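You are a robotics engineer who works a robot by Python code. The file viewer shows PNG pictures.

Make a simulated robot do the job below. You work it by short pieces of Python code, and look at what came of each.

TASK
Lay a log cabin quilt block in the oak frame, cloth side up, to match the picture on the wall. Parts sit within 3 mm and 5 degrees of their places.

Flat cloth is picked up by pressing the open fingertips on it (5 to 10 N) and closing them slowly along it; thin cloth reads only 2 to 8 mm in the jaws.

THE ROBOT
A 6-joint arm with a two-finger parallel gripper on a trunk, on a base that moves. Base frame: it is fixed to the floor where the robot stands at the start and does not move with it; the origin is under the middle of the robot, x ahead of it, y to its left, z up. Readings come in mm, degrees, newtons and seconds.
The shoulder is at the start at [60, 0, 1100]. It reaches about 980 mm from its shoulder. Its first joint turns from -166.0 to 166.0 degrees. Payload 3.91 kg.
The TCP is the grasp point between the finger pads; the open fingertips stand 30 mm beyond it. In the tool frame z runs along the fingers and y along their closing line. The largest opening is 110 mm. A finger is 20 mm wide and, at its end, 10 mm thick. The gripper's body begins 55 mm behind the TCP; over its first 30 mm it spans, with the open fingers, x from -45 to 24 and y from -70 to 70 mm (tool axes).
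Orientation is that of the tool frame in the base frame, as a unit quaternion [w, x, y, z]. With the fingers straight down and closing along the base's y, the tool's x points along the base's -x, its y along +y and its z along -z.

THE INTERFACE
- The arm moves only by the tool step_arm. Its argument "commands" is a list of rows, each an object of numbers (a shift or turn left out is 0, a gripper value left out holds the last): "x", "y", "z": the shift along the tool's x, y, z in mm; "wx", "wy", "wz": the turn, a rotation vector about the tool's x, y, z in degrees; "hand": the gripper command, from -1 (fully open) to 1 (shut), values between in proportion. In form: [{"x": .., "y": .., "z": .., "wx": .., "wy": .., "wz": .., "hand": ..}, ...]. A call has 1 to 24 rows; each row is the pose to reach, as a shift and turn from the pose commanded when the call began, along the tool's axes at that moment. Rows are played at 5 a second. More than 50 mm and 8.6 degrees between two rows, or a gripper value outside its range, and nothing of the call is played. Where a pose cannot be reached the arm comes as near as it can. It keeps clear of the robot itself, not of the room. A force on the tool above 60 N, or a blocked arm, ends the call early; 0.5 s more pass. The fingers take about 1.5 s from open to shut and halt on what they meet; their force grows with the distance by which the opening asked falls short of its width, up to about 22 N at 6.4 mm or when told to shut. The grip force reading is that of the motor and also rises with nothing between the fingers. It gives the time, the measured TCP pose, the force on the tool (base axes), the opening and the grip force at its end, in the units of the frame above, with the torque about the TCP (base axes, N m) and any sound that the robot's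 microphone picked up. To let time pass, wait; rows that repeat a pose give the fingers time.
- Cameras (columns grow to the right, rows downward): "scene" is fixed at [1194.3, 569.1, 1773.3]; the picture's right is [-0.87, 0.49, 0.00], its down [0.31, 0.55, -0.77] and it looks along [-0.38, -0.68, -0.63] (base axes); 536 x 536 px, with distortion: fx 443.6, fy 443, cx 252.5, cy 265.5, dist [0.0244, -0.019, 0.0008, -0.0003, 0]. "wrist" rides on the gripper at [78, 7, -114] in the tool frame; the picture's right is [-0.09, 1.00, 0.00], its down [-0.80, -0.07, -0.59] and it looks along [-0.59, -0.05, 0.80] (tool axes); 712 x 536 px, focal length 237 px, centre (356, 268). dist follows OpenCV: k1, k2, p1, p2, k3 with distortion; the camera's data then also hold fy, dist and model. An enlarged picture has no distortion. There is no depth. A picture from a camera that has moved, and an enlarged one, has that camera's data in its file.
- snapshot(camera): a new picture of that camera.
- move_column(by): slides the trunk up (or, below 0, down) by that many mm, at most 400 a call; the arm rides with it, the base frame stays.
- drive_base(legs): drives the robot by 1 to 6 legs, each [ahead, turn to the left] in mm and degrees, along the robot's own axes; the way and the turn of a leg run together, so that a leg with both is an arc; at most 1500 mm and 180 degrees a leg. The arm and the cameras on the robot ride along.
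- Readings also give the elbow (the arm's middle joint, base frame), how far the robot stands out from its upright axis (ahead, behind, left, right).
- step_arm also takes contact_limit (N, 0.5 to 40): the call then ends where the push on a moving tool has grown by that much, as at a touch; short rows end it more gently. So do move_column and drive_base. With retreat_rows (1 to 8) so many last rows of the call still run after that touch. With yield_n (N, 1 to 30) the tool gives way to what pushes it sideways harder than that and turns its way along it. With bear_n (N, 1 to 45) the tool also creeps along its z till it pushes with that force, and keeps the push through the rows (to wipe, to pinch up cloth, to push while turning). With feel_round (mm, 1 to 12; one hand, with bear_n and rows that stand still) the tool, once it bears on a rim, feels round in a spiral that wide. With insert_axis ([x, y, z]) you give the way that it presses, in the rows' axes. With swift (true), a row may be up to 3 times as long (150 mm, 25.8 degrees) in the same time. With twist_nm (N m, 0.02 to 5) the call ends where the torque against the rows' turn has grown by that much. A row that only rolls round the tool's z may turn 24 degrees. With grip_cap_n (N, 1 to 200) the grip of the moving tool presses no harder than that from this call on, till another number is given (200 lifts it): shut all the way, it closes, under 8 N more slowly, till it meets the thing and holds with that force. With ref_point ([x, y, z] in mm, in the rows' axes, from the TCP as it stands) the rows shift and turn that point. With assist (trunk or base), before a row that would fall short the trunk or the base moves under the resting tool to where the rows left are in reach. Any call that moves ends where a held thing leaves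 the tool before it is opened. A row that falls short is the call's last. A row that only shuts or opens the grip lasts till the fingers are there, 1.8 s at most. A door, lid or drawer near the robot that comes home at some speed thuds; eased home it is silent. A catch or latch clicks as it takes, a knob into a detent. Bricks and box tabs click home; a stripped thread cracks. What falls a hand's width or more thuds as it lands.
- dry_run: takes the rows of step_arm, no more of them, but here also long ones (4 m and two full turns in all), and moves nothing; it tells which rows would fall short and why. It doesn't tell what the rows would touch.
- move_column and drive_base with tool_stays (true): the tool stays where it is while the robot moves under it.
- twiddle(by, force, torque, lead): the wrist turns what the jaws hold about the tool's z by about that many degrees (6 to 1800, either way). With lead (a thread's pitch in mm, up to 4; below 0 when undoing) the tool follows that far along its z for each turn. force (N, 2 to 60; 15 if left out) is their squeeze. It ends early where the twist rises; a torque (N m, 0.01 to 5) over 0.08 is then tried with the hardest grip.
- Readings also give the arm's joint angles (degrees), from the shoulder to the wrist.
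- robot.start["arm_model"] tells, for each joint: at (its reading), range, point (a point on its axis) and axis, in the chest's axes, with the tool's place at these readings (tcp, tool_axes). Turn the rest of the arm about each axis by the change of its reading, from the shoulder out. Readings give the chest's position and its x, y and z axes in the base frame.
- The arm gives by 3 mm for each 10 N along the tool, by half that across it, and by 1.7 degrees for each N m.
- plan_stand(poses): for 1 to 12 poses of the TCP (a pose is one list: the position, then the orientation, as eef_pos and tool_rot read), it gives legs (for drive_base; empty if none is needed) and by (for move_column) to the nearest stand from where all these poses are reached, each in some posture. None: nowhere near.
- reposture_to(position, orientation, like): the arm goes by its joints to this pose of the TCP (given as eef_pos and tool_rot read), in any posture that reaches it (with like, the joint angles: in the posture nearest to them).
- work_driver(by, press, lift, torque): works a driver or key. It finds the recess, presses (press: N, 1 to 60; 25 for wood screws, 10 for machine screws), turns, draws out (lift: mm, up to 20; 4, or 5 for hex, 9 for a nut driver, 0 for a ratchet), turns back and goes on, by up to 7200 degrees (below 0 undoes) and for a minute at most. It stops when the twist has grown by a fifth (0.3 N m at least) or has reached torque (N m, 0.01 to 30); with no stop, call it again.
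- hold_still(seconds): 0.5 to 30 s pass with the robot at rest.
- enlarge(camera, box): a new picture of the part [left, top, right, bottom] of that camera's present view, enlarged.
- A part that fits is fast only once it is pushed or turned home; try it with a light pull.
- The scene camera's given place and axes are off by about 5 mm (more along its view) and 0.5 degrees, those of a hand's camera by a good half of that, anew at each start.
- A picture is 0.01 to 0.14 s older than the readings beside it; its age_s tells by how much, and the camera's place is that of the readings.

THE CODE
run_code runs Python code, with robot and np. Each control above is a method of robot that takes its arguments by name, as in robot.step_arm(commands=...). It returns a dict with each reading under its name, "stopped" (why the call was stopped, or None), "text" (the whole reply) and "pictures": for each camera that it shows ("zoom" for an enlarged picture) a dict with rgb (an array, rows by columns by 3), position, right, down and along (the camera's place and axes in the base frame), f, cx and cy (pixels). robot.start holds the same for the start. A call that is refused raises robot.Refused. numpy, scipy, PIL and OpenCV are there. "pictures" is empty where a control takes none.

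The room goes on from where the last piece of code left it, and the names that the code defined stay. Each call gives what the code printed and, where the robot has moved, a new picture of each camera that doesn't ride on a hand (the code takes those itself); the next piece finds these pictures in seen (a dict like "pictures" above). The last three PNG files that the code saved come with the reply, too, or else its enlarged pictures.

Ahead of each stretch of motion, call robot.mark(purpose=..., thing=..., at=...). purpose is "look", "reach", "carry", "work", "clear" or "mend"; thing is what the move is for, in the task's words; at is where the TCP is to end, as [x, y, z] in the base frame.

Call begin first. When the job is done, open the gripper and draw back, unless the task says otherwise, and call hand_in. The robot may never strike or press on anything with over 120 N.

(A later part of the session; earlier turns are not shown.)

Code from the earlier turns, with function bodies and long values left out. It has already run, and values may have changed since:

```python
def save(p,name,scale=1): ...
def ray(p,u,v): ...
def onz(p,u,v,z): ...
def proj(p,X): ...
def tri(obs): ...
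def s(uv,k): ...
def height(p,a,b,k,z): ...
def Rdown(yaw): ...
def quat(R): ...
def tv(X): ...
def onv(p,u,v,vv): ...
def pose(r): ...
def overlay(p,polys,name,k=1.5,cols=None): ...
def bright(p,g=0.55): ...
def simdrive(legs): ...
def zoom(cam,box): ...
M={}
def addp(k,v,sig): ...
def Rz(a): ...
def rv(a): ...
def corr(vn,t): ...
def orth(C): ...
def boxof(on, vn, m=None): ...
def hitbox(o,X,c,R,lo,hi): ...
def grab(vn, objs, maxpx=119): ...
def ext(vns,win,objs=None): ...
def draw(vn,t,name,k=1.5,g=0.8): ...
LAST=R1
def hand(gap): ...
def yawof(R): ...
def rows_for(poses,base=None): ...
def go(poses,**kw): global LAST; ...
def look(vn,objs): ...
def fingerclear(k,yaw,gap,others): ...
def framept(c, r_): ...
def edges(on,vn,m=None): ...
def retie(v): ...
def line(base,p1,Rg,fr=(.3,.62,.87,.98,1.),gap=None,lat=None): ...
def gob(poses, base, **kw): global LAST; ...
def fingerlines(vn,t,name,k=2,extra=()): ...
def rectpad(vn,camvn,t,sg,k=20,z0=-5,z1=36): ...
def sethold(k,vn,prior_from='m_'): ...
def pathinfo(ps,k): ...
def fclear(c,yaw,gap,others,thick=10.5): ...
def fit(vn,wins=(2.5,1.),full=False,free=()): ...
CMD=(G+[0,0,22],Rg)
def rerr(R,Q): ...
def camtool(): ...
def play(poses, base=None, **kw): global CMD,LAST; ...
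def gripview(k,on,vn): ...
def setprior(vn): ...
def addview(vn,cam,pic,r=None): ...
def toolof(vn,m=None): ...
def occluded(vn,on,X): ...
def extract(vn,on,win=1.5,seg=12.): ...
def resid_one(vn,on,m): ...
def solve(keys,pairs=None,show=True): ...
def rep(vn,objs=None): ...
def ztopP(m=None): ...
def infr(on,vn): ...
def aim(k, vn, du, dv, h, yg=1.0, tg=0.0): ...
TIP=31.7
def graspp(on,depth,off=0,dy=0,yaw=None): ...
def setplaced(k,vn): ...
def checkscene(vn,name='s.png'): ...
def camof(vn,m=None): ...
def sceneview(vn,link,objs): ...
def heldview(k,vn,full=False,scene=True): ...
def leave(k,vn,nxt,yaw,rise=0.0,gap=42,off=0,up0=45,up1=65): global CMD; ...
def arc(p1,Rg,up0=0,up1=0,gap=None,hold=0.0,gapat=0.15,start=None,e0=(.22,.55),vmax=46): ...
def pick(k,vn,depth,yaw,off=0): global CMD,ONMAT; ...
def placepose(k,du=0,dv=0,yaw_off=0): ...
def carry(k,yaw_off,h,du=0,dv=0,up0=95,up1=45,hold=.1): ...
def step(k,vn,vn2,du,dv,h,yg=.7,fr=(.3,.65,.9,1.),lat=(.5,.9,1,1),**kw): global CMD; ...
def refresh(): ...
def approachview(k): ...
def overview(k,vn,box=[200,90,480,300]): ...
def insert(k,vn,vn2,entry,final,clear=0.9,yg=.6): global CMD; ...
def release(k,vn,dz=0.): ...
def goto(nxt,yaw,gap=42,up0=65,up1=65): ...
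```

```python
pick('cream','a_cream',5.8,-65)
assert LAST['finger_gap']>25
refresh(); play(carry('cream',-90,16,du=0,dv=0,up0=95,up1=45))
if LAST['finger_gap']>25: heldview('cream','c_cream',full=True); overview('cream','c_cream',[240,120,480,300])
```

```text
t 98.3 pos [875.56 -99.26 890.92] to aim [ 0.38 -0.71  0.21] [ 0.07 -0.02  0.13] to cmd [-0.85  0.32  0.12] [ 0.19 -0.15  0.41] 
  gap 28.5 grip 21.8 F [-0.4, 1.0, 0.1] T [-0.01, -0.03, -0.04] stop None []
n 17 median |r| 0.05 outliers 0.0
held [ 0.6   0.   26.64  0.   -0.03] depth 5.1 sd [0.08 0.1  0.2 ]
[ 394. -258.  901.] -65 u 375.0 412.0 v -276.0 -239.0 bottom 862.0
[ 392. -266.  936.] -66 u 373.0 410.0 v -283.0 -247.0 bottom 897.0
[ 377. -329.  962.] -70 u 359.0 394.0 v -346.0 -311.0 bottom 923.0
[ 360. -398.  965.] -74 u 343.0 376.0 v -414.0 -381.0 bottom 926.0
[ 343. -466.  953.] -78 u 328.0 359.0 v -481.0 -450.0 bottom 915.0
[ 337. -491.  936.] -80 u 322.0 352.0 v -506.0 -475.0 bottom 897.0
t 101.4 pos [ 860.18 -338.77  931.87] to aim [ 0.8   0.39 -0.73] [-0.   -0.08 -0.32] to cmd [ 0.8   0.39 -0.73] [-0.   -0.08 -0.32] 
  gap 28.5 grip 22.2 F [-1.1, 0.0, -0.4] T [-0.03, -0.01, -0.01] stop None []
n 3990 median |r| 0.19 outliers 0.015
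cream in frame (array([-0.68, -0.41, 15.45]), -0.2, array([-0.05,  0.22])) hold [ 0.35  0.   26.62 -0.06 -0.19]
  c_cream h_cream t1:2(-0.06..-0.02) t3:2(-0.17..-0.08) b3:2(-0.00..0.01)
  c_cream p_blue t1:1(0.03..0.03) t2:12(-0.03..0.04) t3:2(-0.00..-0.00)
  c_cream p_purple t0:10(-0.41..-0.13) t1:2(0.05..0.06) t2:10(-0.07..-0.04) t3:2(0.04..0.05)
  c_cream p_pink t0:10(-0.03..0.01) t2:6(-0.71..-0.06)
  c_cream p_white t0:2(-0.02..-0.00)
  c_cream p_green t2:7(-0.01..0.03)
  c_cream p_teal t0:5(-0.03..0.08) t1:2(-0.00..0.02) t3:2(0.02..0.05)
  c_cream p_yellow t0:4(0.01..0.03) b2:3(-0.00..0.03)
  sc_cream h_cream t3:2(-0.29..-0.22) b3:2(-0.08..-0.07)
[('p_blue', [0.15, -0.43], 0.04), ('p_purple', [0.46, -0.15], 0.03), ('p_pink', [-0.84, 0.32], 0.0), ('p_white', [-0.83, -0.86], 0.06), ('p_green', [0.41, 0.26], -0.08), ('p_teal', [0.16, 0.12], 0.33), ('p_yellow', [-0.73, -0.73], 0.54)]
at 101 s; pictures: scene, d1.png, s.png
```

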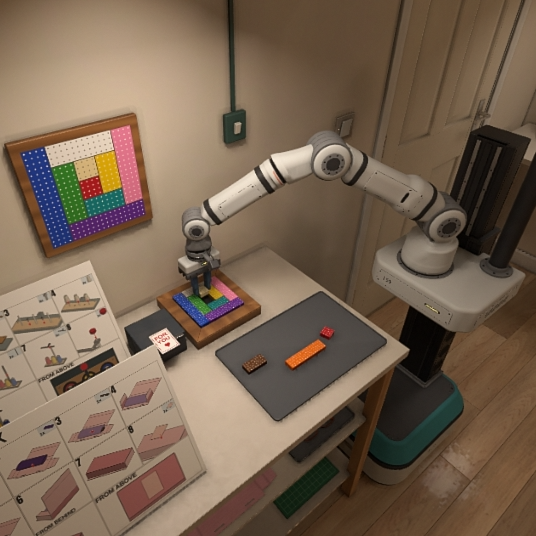

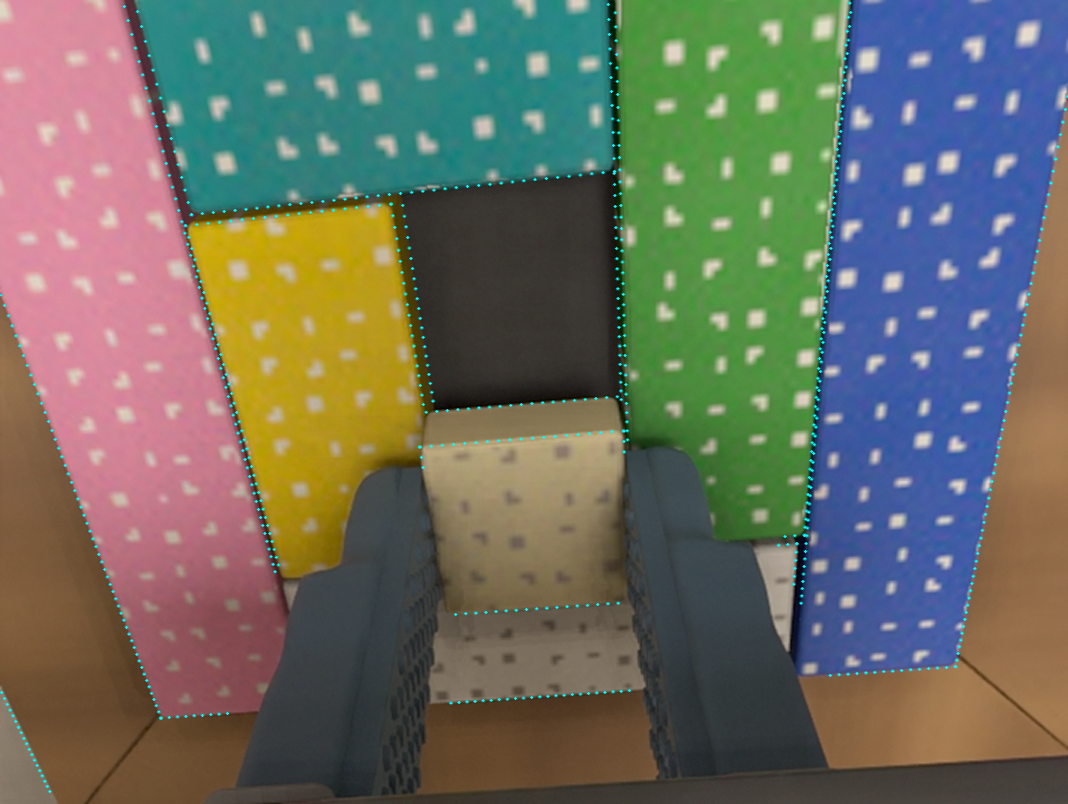

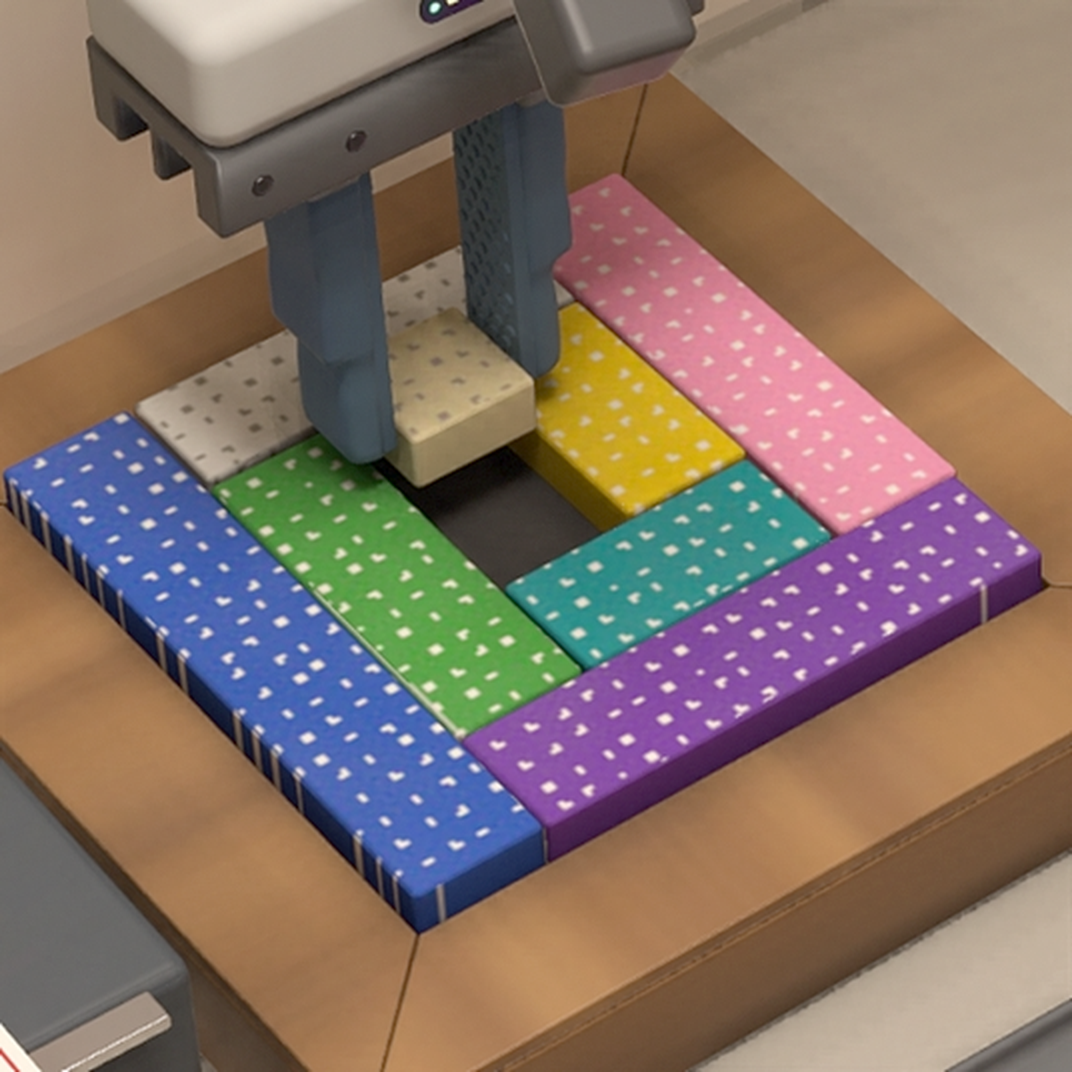

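```python
insert('cream','c_cream','e_cream',(-0.05,-0.3),(-0.05,-0.9),clear=1.0)
if infr('h_cream','e_cream')[0][2]<8.5: release('cream','e_cream',dz=0.4 if LAST['stopped'] else 0)
else: overview('cream','e_cream',[280,130,480,300])
```

```text
t 103.1 pos [ 859.19 -339.78  922.84] to aim [-0.27 -0.05 -0.07] [-0.02  0.04 -0.18] to cmd [-0.9  -0.26 -0.59] [-0.06 -0.02 -0.42] 
  gap 28.5 grip 22.4 F [-0.5, -0.3, 0.2] T [0.01, 0.02, 0.0] stop None []
n 448 median |r| 0.27 outliers 0.029
cream in frame (array([-0.99, -0.35,  6.55]), -0.13, array([0.07, 0.28])) hold [ 0.35  0.   26.63 -0.1  -0.28]
tips above the tops [1.5, 1.45]
t 103.8 pos [ 859.47 -339.7   922.65] to aim [ 0.96 -0.34 -0.53] [-0.04 -0.08 -0.09] to cmd [ 0.96 -0.34 -0.53] [-0.04 -0.08 -0.09] 
  gap 35.4 grip 0.0 F [-0.6, -0.2, 0.1] T [0.0, -0.01, -0.01] stop None []
n 251 median |r| 0.26 outliers 0.036
  r_cream p_cream t0:2(0.06..0.35) t1:2(-0.01..0.01) t2:2(0.06..0.07) t3:2(-0.22..-0.13) b3:2(0.04..0.05)
  sr_cream p_cream t0:2(0.01..0.05) t3:2(-0.30..-0.27) b3:1(0.03..0.03)
[('p_blue', [0.14, -0.38], 0.06), ('p_purple', [0.47, -0.15], 0.03), ('p_pink', [-0.84, 0.29], -0.0), ('p_white', [-0.93, -0.89], 0.12), ('p_green', [0.54, 0.14], 0.09), ('p_teal', [0.19, 0.14], 0.31), ('p_yellow', [-0.84, -0.61], 0.3), ('p_cream', [-0.69, -0.49], 1.21)]
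at 104 s; pictures: scene, d1.png, s.png
```

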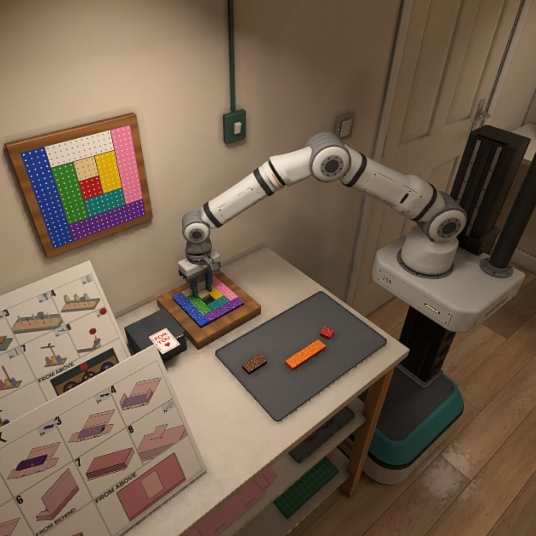

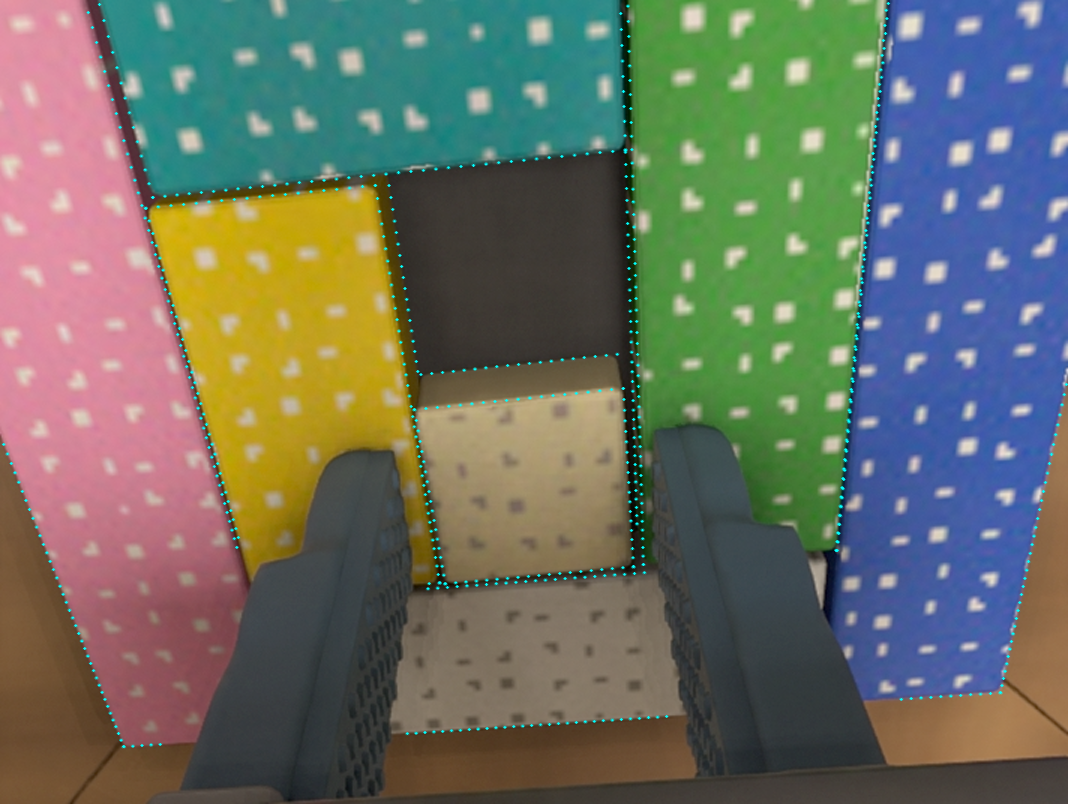

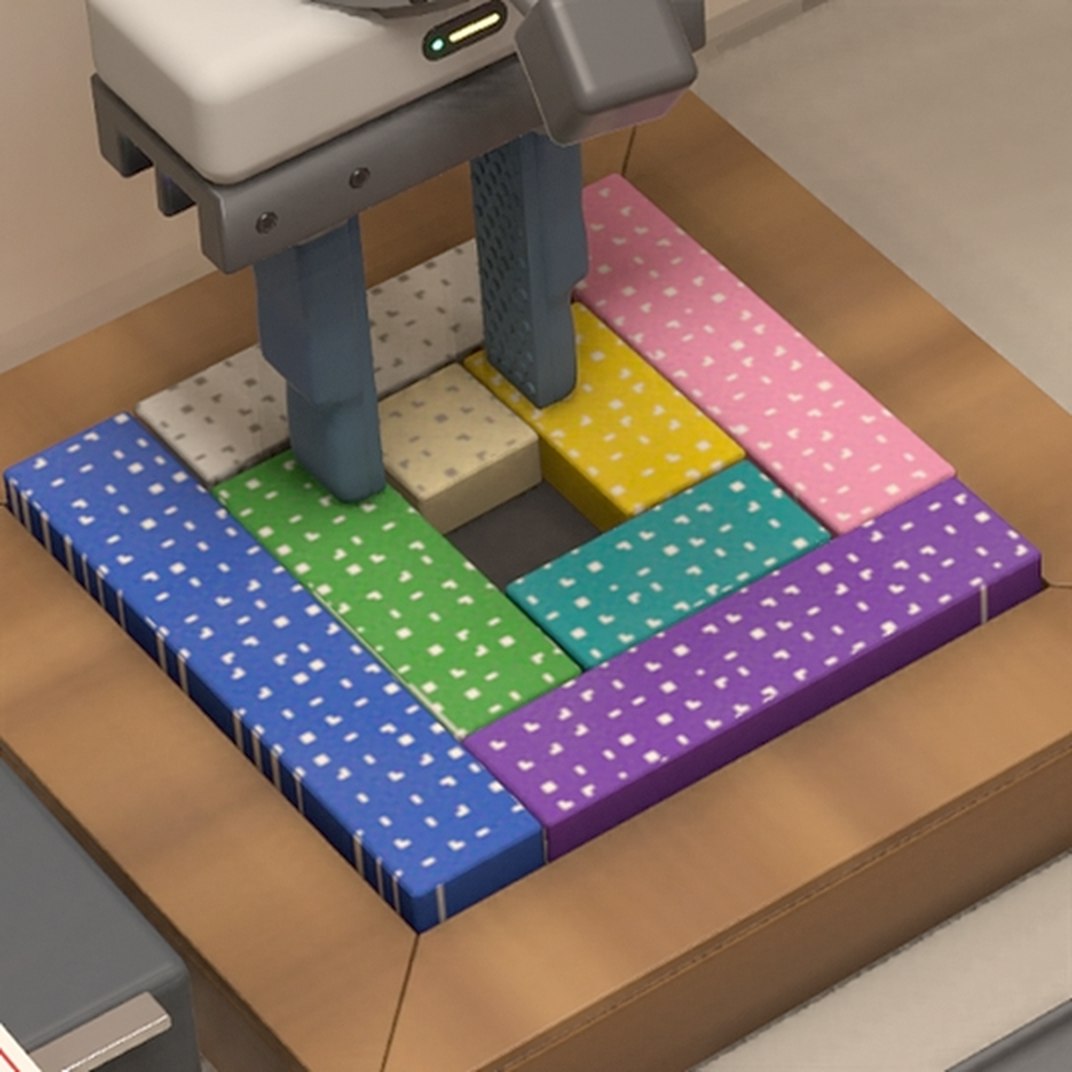

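```python
goto('red',-65,gap=40,up0=65,up1=65); approachview('red')
```

```text
[(8.4, 'm_orange'), (164.0, 'm_brown')]
tip z [901, 920, 929, 932, 932, 931, 927, 922, 914, 901, 889, 879, 875]
t 106.9 pos [609.49 -58.88 907.58] to aim [-0.11  0.7   1.29] [ 0.32 -0.18 -0.05] to cmd [-0.11  0.7   1.29] [ 0.32 -0.18 -0.05] 
  gap 39.4 grip 0.1 F [0.3, 0.2, 0.5] T [0.0, -0.02, 0.01] stop None []
n 173 median |r| 0.3 outliers 0.092
red [609.59 -59.57 116.53] tool-cmd [-0.62 -0.26  1.21] [ 0.27 -0.08 -0.06]
  a_red m_red t0:2(-0.10..0.60) t1:2(0.01..0.04) t2:2(-0.08..0.03) t3:2(0.84..0.85) b3:2(-0.03..-0.02)
at 107 s; pictures: scene, d1.png
```

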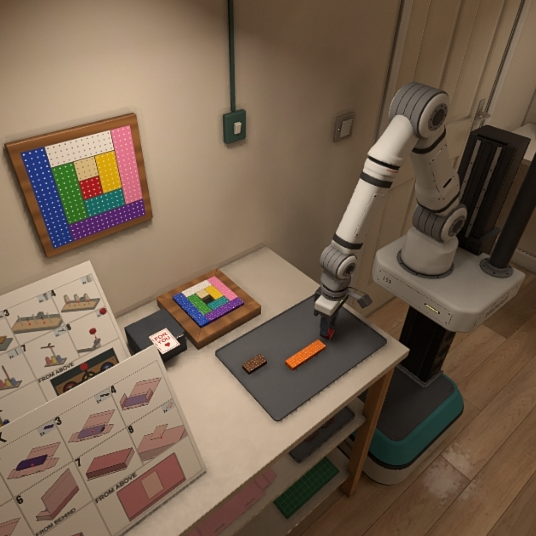

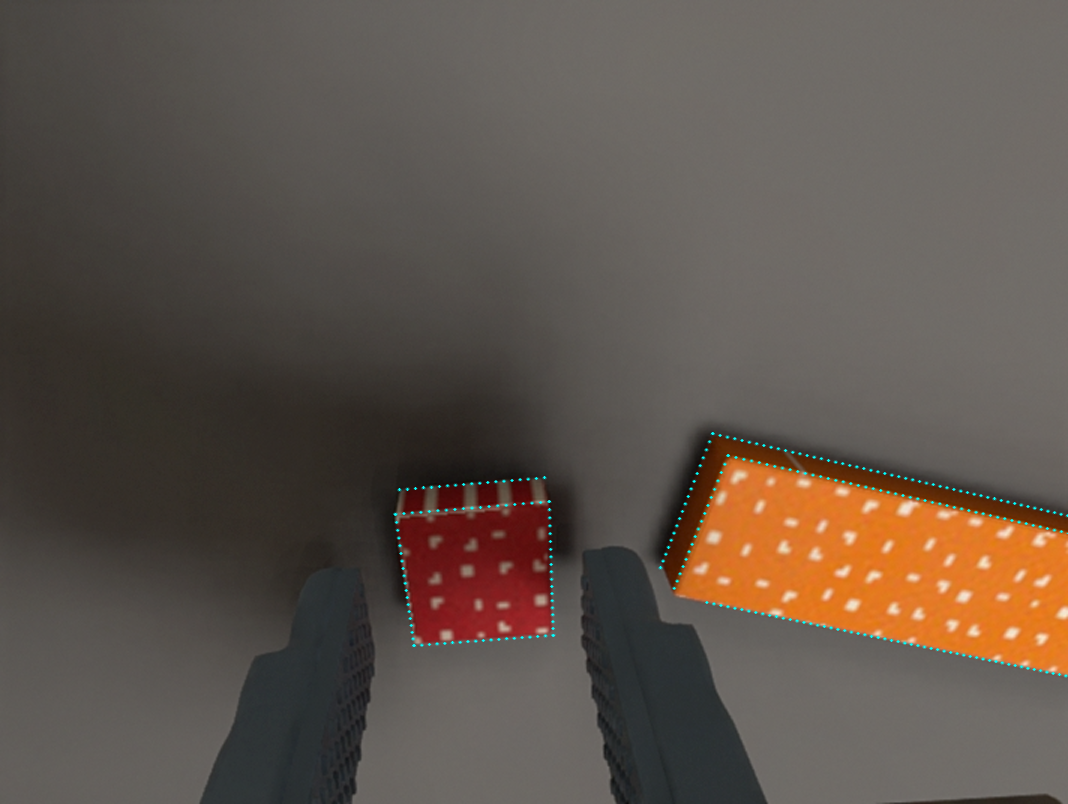

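```python
pick('red','a_red',5.6,-65)
assert LAST['finger_gap']>25
refresh(); play(carry('red',-90,16.5,du=0.1,dv=0.1,up0=95,up1=50))
if LAST['finger_gap']>25: heldview('red','c_red',full=True); overview('red','c_red',[260,140,460,300])
```

```text
t 108.4 pos [610.28 -59.31 889.9 ] to aim [ 0.68  0.26 -1.04] [-0.14  0.14  0.14] to cmd [0.08 0.07 0.17] [0.13 0.07 0.09] 
  gap 28.8 grip 21.7 F [0.6, -0.2, 0.1] T [-0.01, 0.03, 0.03] stop None []
n 38 median |r| 0.29 outliers 0.0
held [ 0.4   0.   25.93  0.    0.03] depth 5.8 sd [0.13 0.13 0.26]
[ 139. -174.  901.] -63 u 120.0 157.0 v -193.0 -155.0 bottom 863.0
[ 146. -185.  937.] -64 u 127.0 164.0 v -204.0 -166.0 bottom 899.0
[ 188. -246.  960.] -67 u 170.0 206.0 v -263.0 -227.0 bottom 922.0
[ 232. -309.  967.] -71 u 215.0 249.0 v -326.0 -292.0 bottom 929.0
[ 276. -373.  965.] -75 u 260.0 292.0 v -389.0 -357.0 bottom 927.0
[ 320. -436.  953.] -79 u 304.0 335.0 v -452.0 -421.0 bottom 915.0
[ 337. -461.  936.] -80 u 322.0 352.0 v -475.0 -445.0 bottom 898.0
t 111.9 pos [ 855.64 -308.92  932.57] to aim [1.39 0.33 0.14] [ 0.06 -0.1  -0.04] to cmd [1.39 0.33 0.14] [ 0.06 -0.1  -0.04] 
  gap 28.7 grip 22.0 F [-0.1, 0.1, -0.2] T [-0.01, -0.02, 0.0] stop None []
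n 4179 median |r| 0.19 outliers 0.015
red in frame (array([ 0.53, -0.68, 16.11]), -0.05, array([-0.03,  0.08])) hold [ 0.44  0.   26.    0.11 -0.06]
  c_red fr i0:2(1.07..1.12)
  c_red h_red t1:2(-0.07..-0.00) t3:1(-0.02..-0.02) b3:2(-0.04..0.02)
  c_red p_blue t2:11(-0.04..0.02) b3:1(0.04..0.04)
  c_red p_purple t0:10(-0.29..0.05) t1:2(-0.41..0.03) t3:2(-0.02..-0.00)
  c_red p_pink t0:9(-0.02..0.02) t2:4(-0.52..-0.07)
  c_red p_white t2:2(-0.55..-0.41)
  c_red p_green t2:5(-0.01..0.03)
  c_red p_teal t0:5(-0.00..0.03) t1:2(-0.02..0.01) t3:2(-0.01..0.01)
  c_red p_yellow t0:2(-0.03..-0.00) t3:2(-0.03..0.02)
  c_red p_cream t0:1(0.33..0.33) t1:2(-0.01..-0.00) t2:1(0.06..0.06)
  sc_red h_red t3:2(-0.16..-0.14) b3:2(-0.11..-0.07)
[('p_blue', [0.2, -0.64], 0.01), ('p_purple', [0.45, -0.08], 0.09), ('p_pink', [-0.85, 0.25], 0.05), ('p_white', [-0.97, -0.63], -0.12), ('p_green', [0.6, 0.4], 0.14), ('p_teal', [0.14, 0.06], 0.38), ('p_yellow', [-0.86, -0.54], 0.3), ('p_cream', [-0.71, -0.6], 1.23)]
at 112 s; pictures: scene, d1.png, s.png
```

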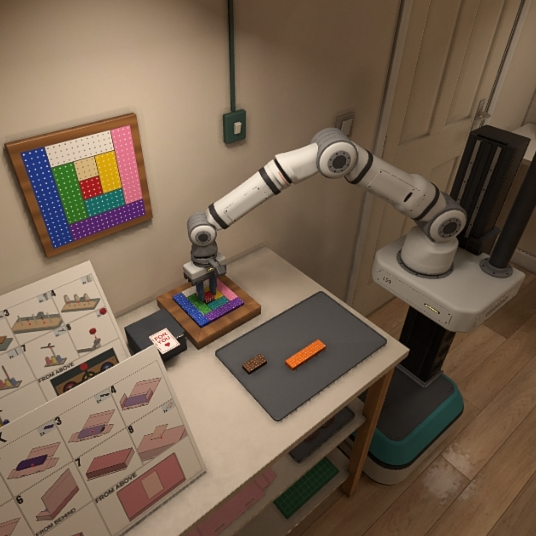

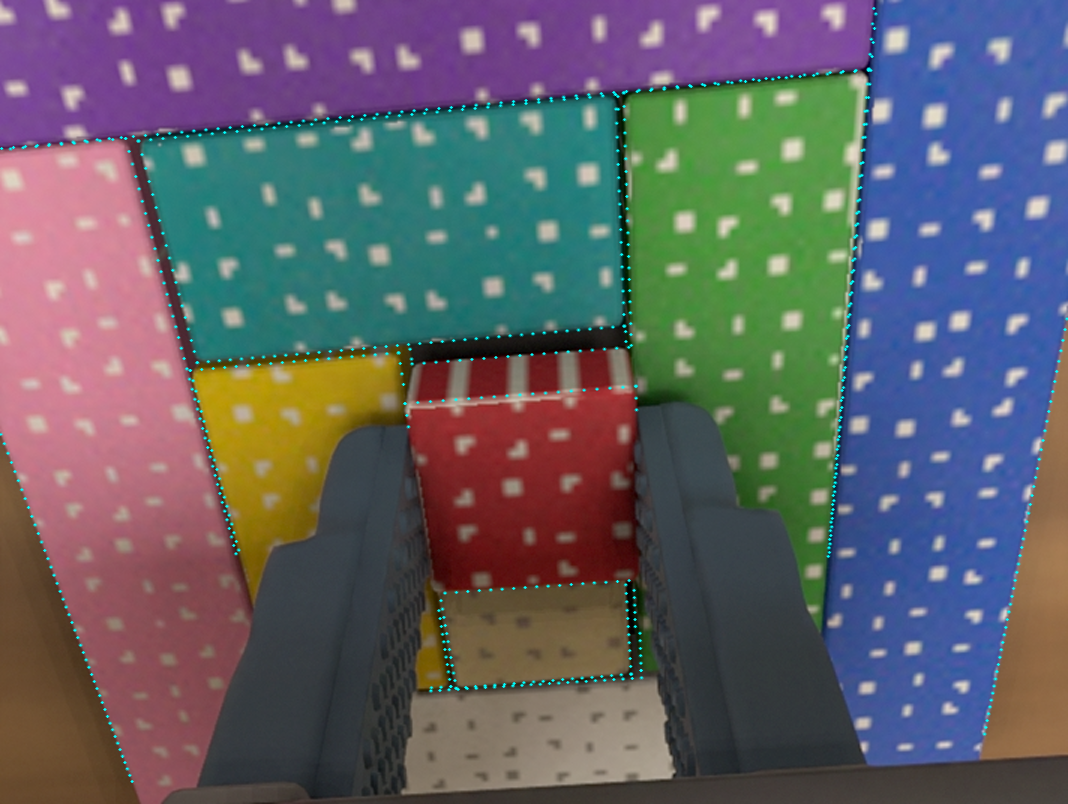

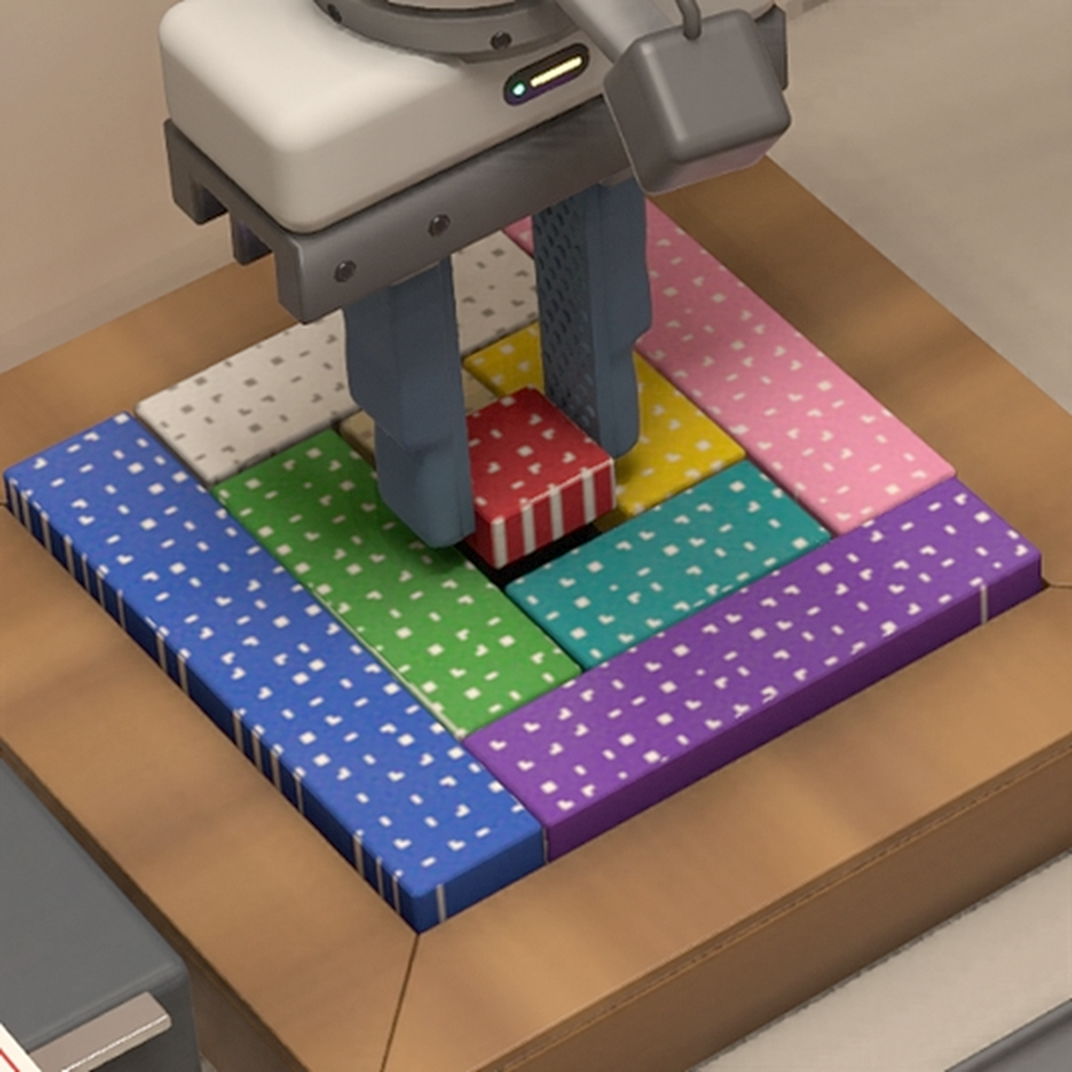

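```python
d,ya,tl=step('red','c_red','d_red',0.05,-0.15,14.0,yg=0,fr=(.5,1.),lat=(.7,1))
if abs(d[0]+.1)<.9 and abs(d[1]+.1)<.5:
    ex,ey=float(.5*(d[0]-.1)),float(.5*(d[1]-.1)); hf=TIP-M['h_red'][2]+1.1
    d,ya,tl=step('red','d_red','e_red',ex,ey,hf,yg=0,fr=(.15,.35,.6,.82,.96,1.),lat=(.4,.8,1,1,1,1),contact_limit=3); vn='e_red'
else: vn='d_red'
overview('red',vn,[260,140,460,300])
```

```text
t 112.3 pos [ 855.03 -308.25  931.67] to aim [0.77 1.29 1.63] [-0.19 -0.02  0.1 ] to cmd [1.34 0.56 1.35] [-0.17 -0.05  0.16] 
  gap 28.7 grip 21.7 F [-0.3, 0.5, -0.1] T [0.0, 0.04, 0.02] stop None []
n 401 median |r| 0.3 outliers 0.04
red in frame (array([-0.54,  0.68, 15.33]), -0.05, array([-0.04,  0.13])) hold [ 0.45  0.   25.97  0.18 -0.09]
  d_red fr i0:11(0.00..0.57)
  d_red h_red t1:2(-0.05..0.01) t3:1(-0.02..-0.02) b3:2(-0.02..0.02)
  d_red p_blue t0:8(-0.31..-0.23) t2:10(-0.06..-0.01) b3:1(-0.05..-0.05)
  d_red p_purple t0:10(-0.07..0.30) t1:2(-0.04..-0.02) t3:2(-0.05..-0.05) b2:10(-0.42..0.11)
  d_red p_pink t0:9(-0.05..-0.01) t2:3(-0.50..-0.07)
  d_red p_white t2:2(-0.62..-0.44)
  d_red p_green t2:5(-0.04..0.00)
  d_red p_teal t0:5(0.17..0.25) t1:2(-0.06..-0.03) t3:2(-0.01..0.01)
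  d_red p_yellow t0:2(-0.02..-0.01) t3:2(-0.17..-0.13)
  d_red p_cream t0:1(0.30..0.30) t1:2(0.11..0.12) t2:1(0.04..0.04)
  sd_red h_red t3:2(-0.09..-0.03) b3:2(-0.02..0.02)
[('p_blue', [0.21, -0.55], 0.0), ('p_purple', [0.45, -0.06], 0.05), ('p_pink', [-0.88, 0.24], 0.04), ('p_white', [-0.96, -0.46], -0.37), ('p_green', [0.62, 0.35], 0.13), ('p_teal', [0.16, 0.1], 0.39), ('p_yellow', [-0.86, -0.43], 0.31), ('p_cream', [-0.69, -0.46], 1.22)]
at 112 s; pictures: scene, d1.png, s.png
```

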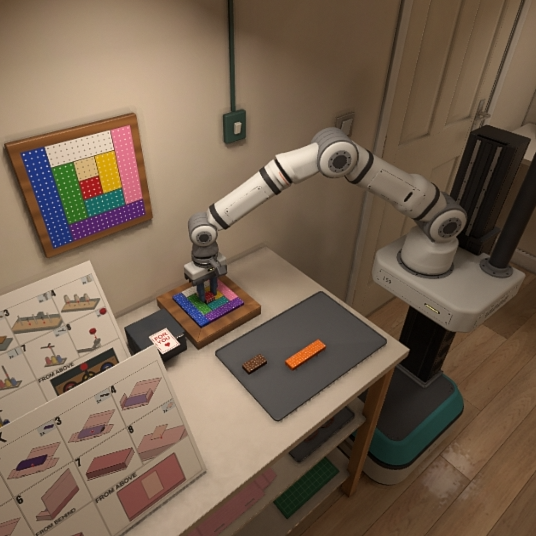

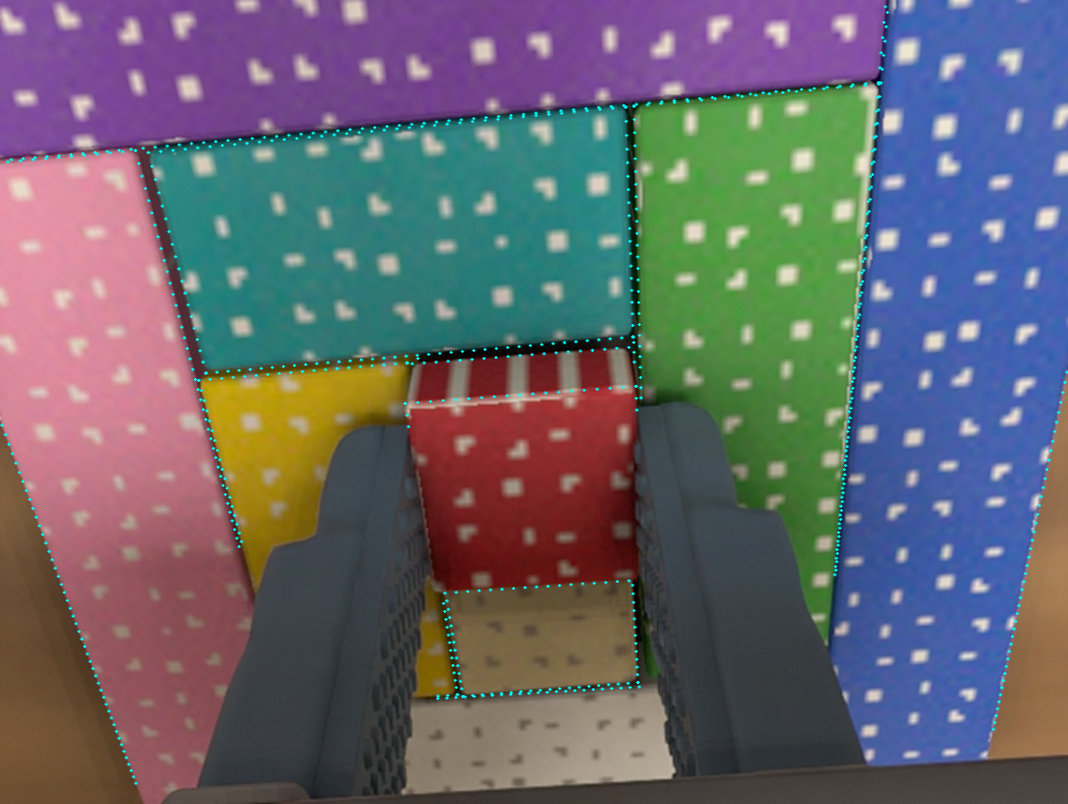

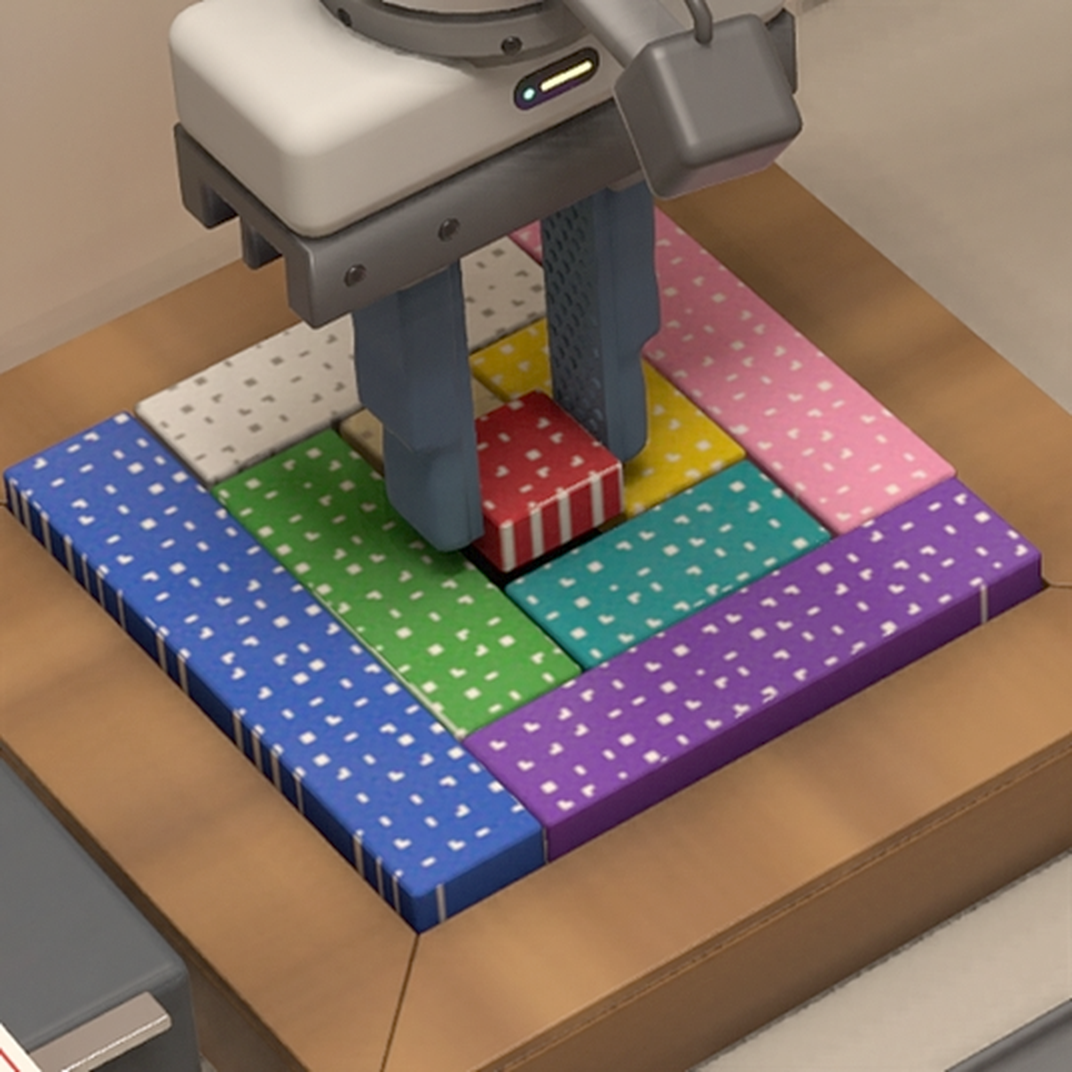

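```python
hf=TIP-M['h_red'][2]+1.3
d,ya,tl=step('red','d_red','e_red',-0.3,0.1,hf,yg=0,fr=(.1,.25,.45,.68,.86,.97,1.),lat=(.7,1,1,1,1,1,1),contact_limit=3)
p,R=CMD; print('tips above the tops',[round(float((p+R@[0,y,TIP])[2]-ztopP()),2) for y in (-20,20)])
overview('red','e_red',[260,140,460,300])
```

```text
t 113.9 pos [ 854.11 -310.28  923.75] to aim [ 0.24 -0.92  0.71] [-0.08 -0.06 -0.05] to cmd [ 0.24 -0.92  0.71] [-0.08 -0.06 -0.05] 
  gap 28.7 grip 22.0 F [0.4, 0.1, 0.3] T [0.03, 0.02, -0.02] stop None []
n 577 median |r| 0.34 outliers 0.033
red in frame (array([-0.41, -0.12,  7.21]), -0.09, array([-0.06,  0.12])) hold [ 0.45  0.   25.95  0.2  -0.11]
tips above the tops [1.44, 1.49]
  e_red fr i0:10(0.12..0.55)
  e_red h_red t1:2(-0.04..-0.00) t3:1(-0.02..-0.02)
  e_red p_blue t0:8(-0.31..-0.26) t2:10(-0.08..-0.02) b3:1(-0.03..-0.03)
  e_red p_purple t0:10(-0.06..0.28) t1:2(-0.07..-0.06) t3:2(-0.08..-0.06) b2:10(-0.41..0.09)
  e_red p_pink t0:8(-0.04..-0.02) t2:4(-0.57..-0.09)
  e_red p_white t2:2(-0.55..-0.37)
  e_red p_green t2:5(-0.03..0.04)
  e_red p_teal t0:5(0.07..0.14) t1:2(-0.04..-0.01) t3:2(-0.04..-0.02)
  e_red p_yellow t0:2(0.00..0.01) t3:2(-0.15..-0.11)
  e_red p_cream t0:1(0.28..0.28) t1:2(0.02..0.03) t2:1(0.06..0.06)
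  se_red h_red t3:2(-0.05..-0.03)
[('p_blue', [0.21, -0.53], -0.01), ('p_purple', [0.45, -0.05], 0.04), ('p_pink', [-0.89, 0.24], 0.04), ('p_white', [-0.97, -0.37], -0.61), ('p_green', [0.61, 0.45], 0.1), ('p_teal', [0.16, 0.19], 0.36), ('p_yellow', [-0.86, -0.36], 0.29), ('p_cream', [-0.69, -0.38], 1.24)]
at 114 s; pictures: scene, d1.png, s.png
```

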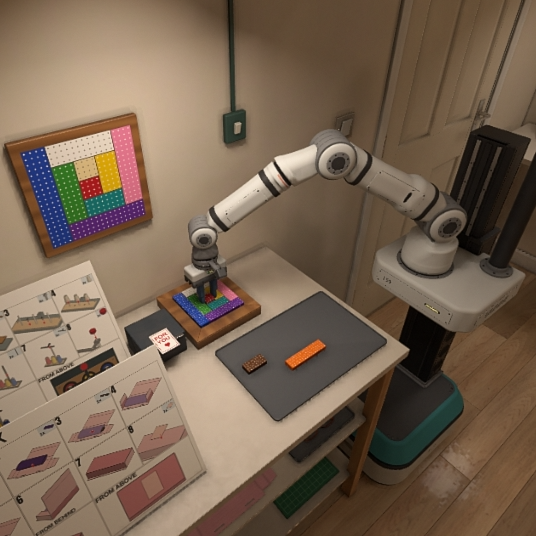

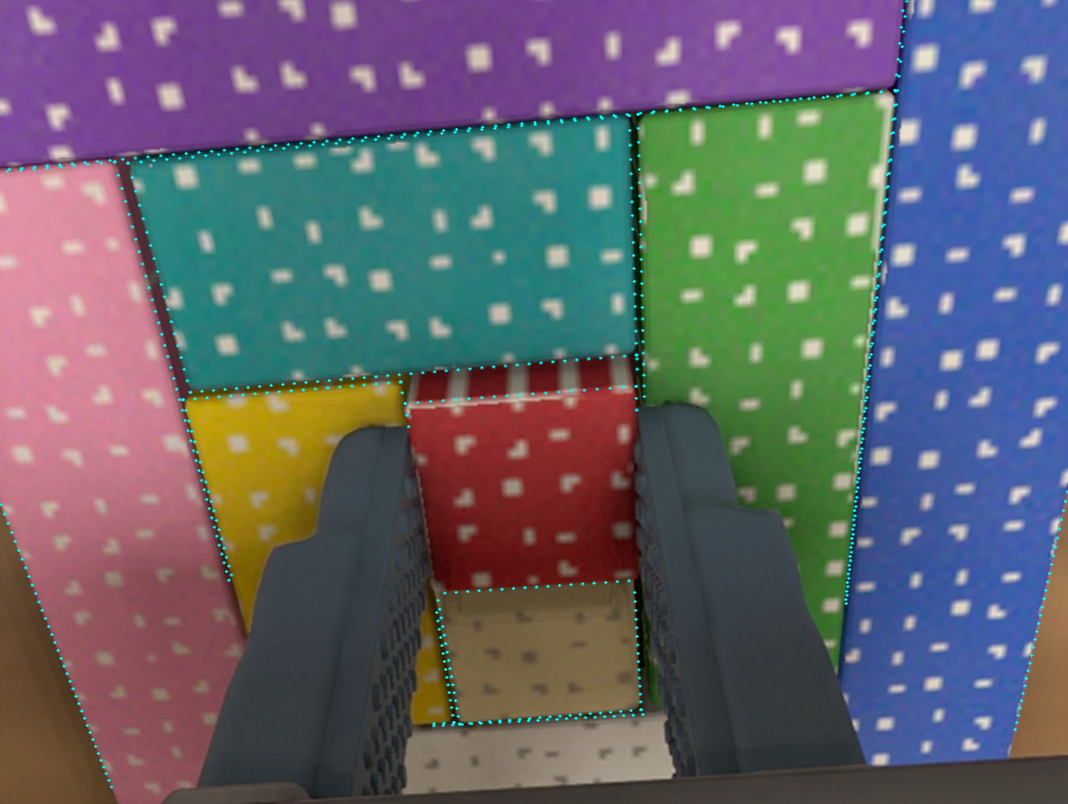

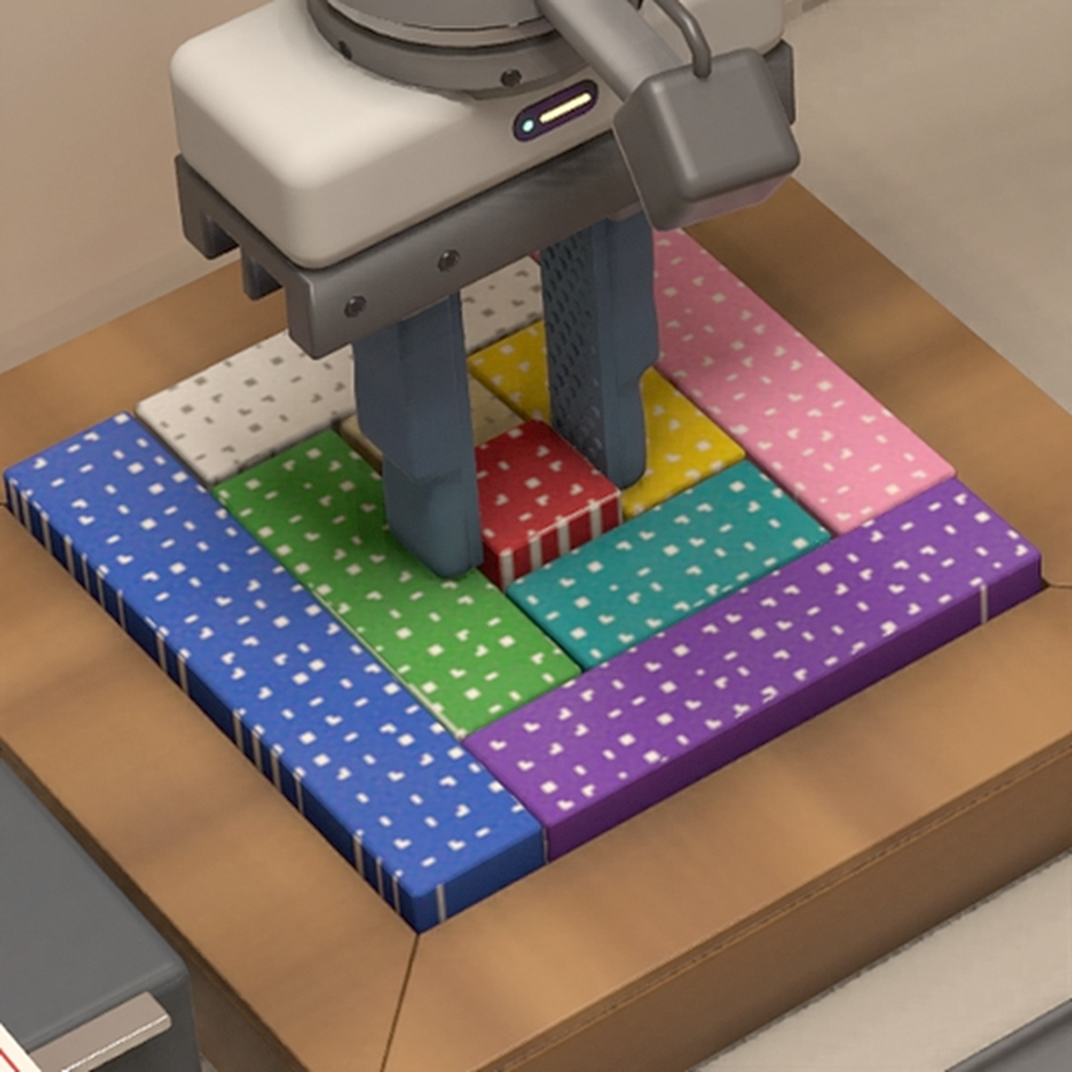

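```python
release('red','e_red')
```

```text
t 114.7 pos [ 853.89 -310.29  923.79] to aim [ 0.1  -0.67  0.59] [-0.07 -0.03 -0.02] to cmd [ 0.1  -0.67  0.59] [-0.07 -0.03 -0.02] 
  gap 35.9 grip 0.1 F [-0.8, 0.2, 2.7] T [0.04, 0.01, -0.01] stop None []
n 206 median |r| 0.24 outliers 0.024
  r_red p_red t0:2(0.39..0.46) t1:2(0.00..0.01) t2:2(0.04..0.05) t3:1(0.22..0.22)
  sr_red p_red t0:2(-0.05..0.07) t3:2(-0.15..-0.13)
[('p_blue', [0.24, -0.73], 0.02), ('p_purple', [0.45, -0.1], 0.09), ('p_pink', [-0.95, 0.25], -0.03), ('p_white', [-0.97, -0.28], -0.68), ('p_green', [-0.11, 0.61], -0.08), ('p_teal', [0.17, -0.01], 0.35), ('p_yellow', [-0.4, -0.49], 0.13), ('p_cream', [-0.53, -0.77], 1.13), ('p_red', [-0.02, -0.61], -0.0)]
at 115 s; pictures: scene, d1.png, s.png
```

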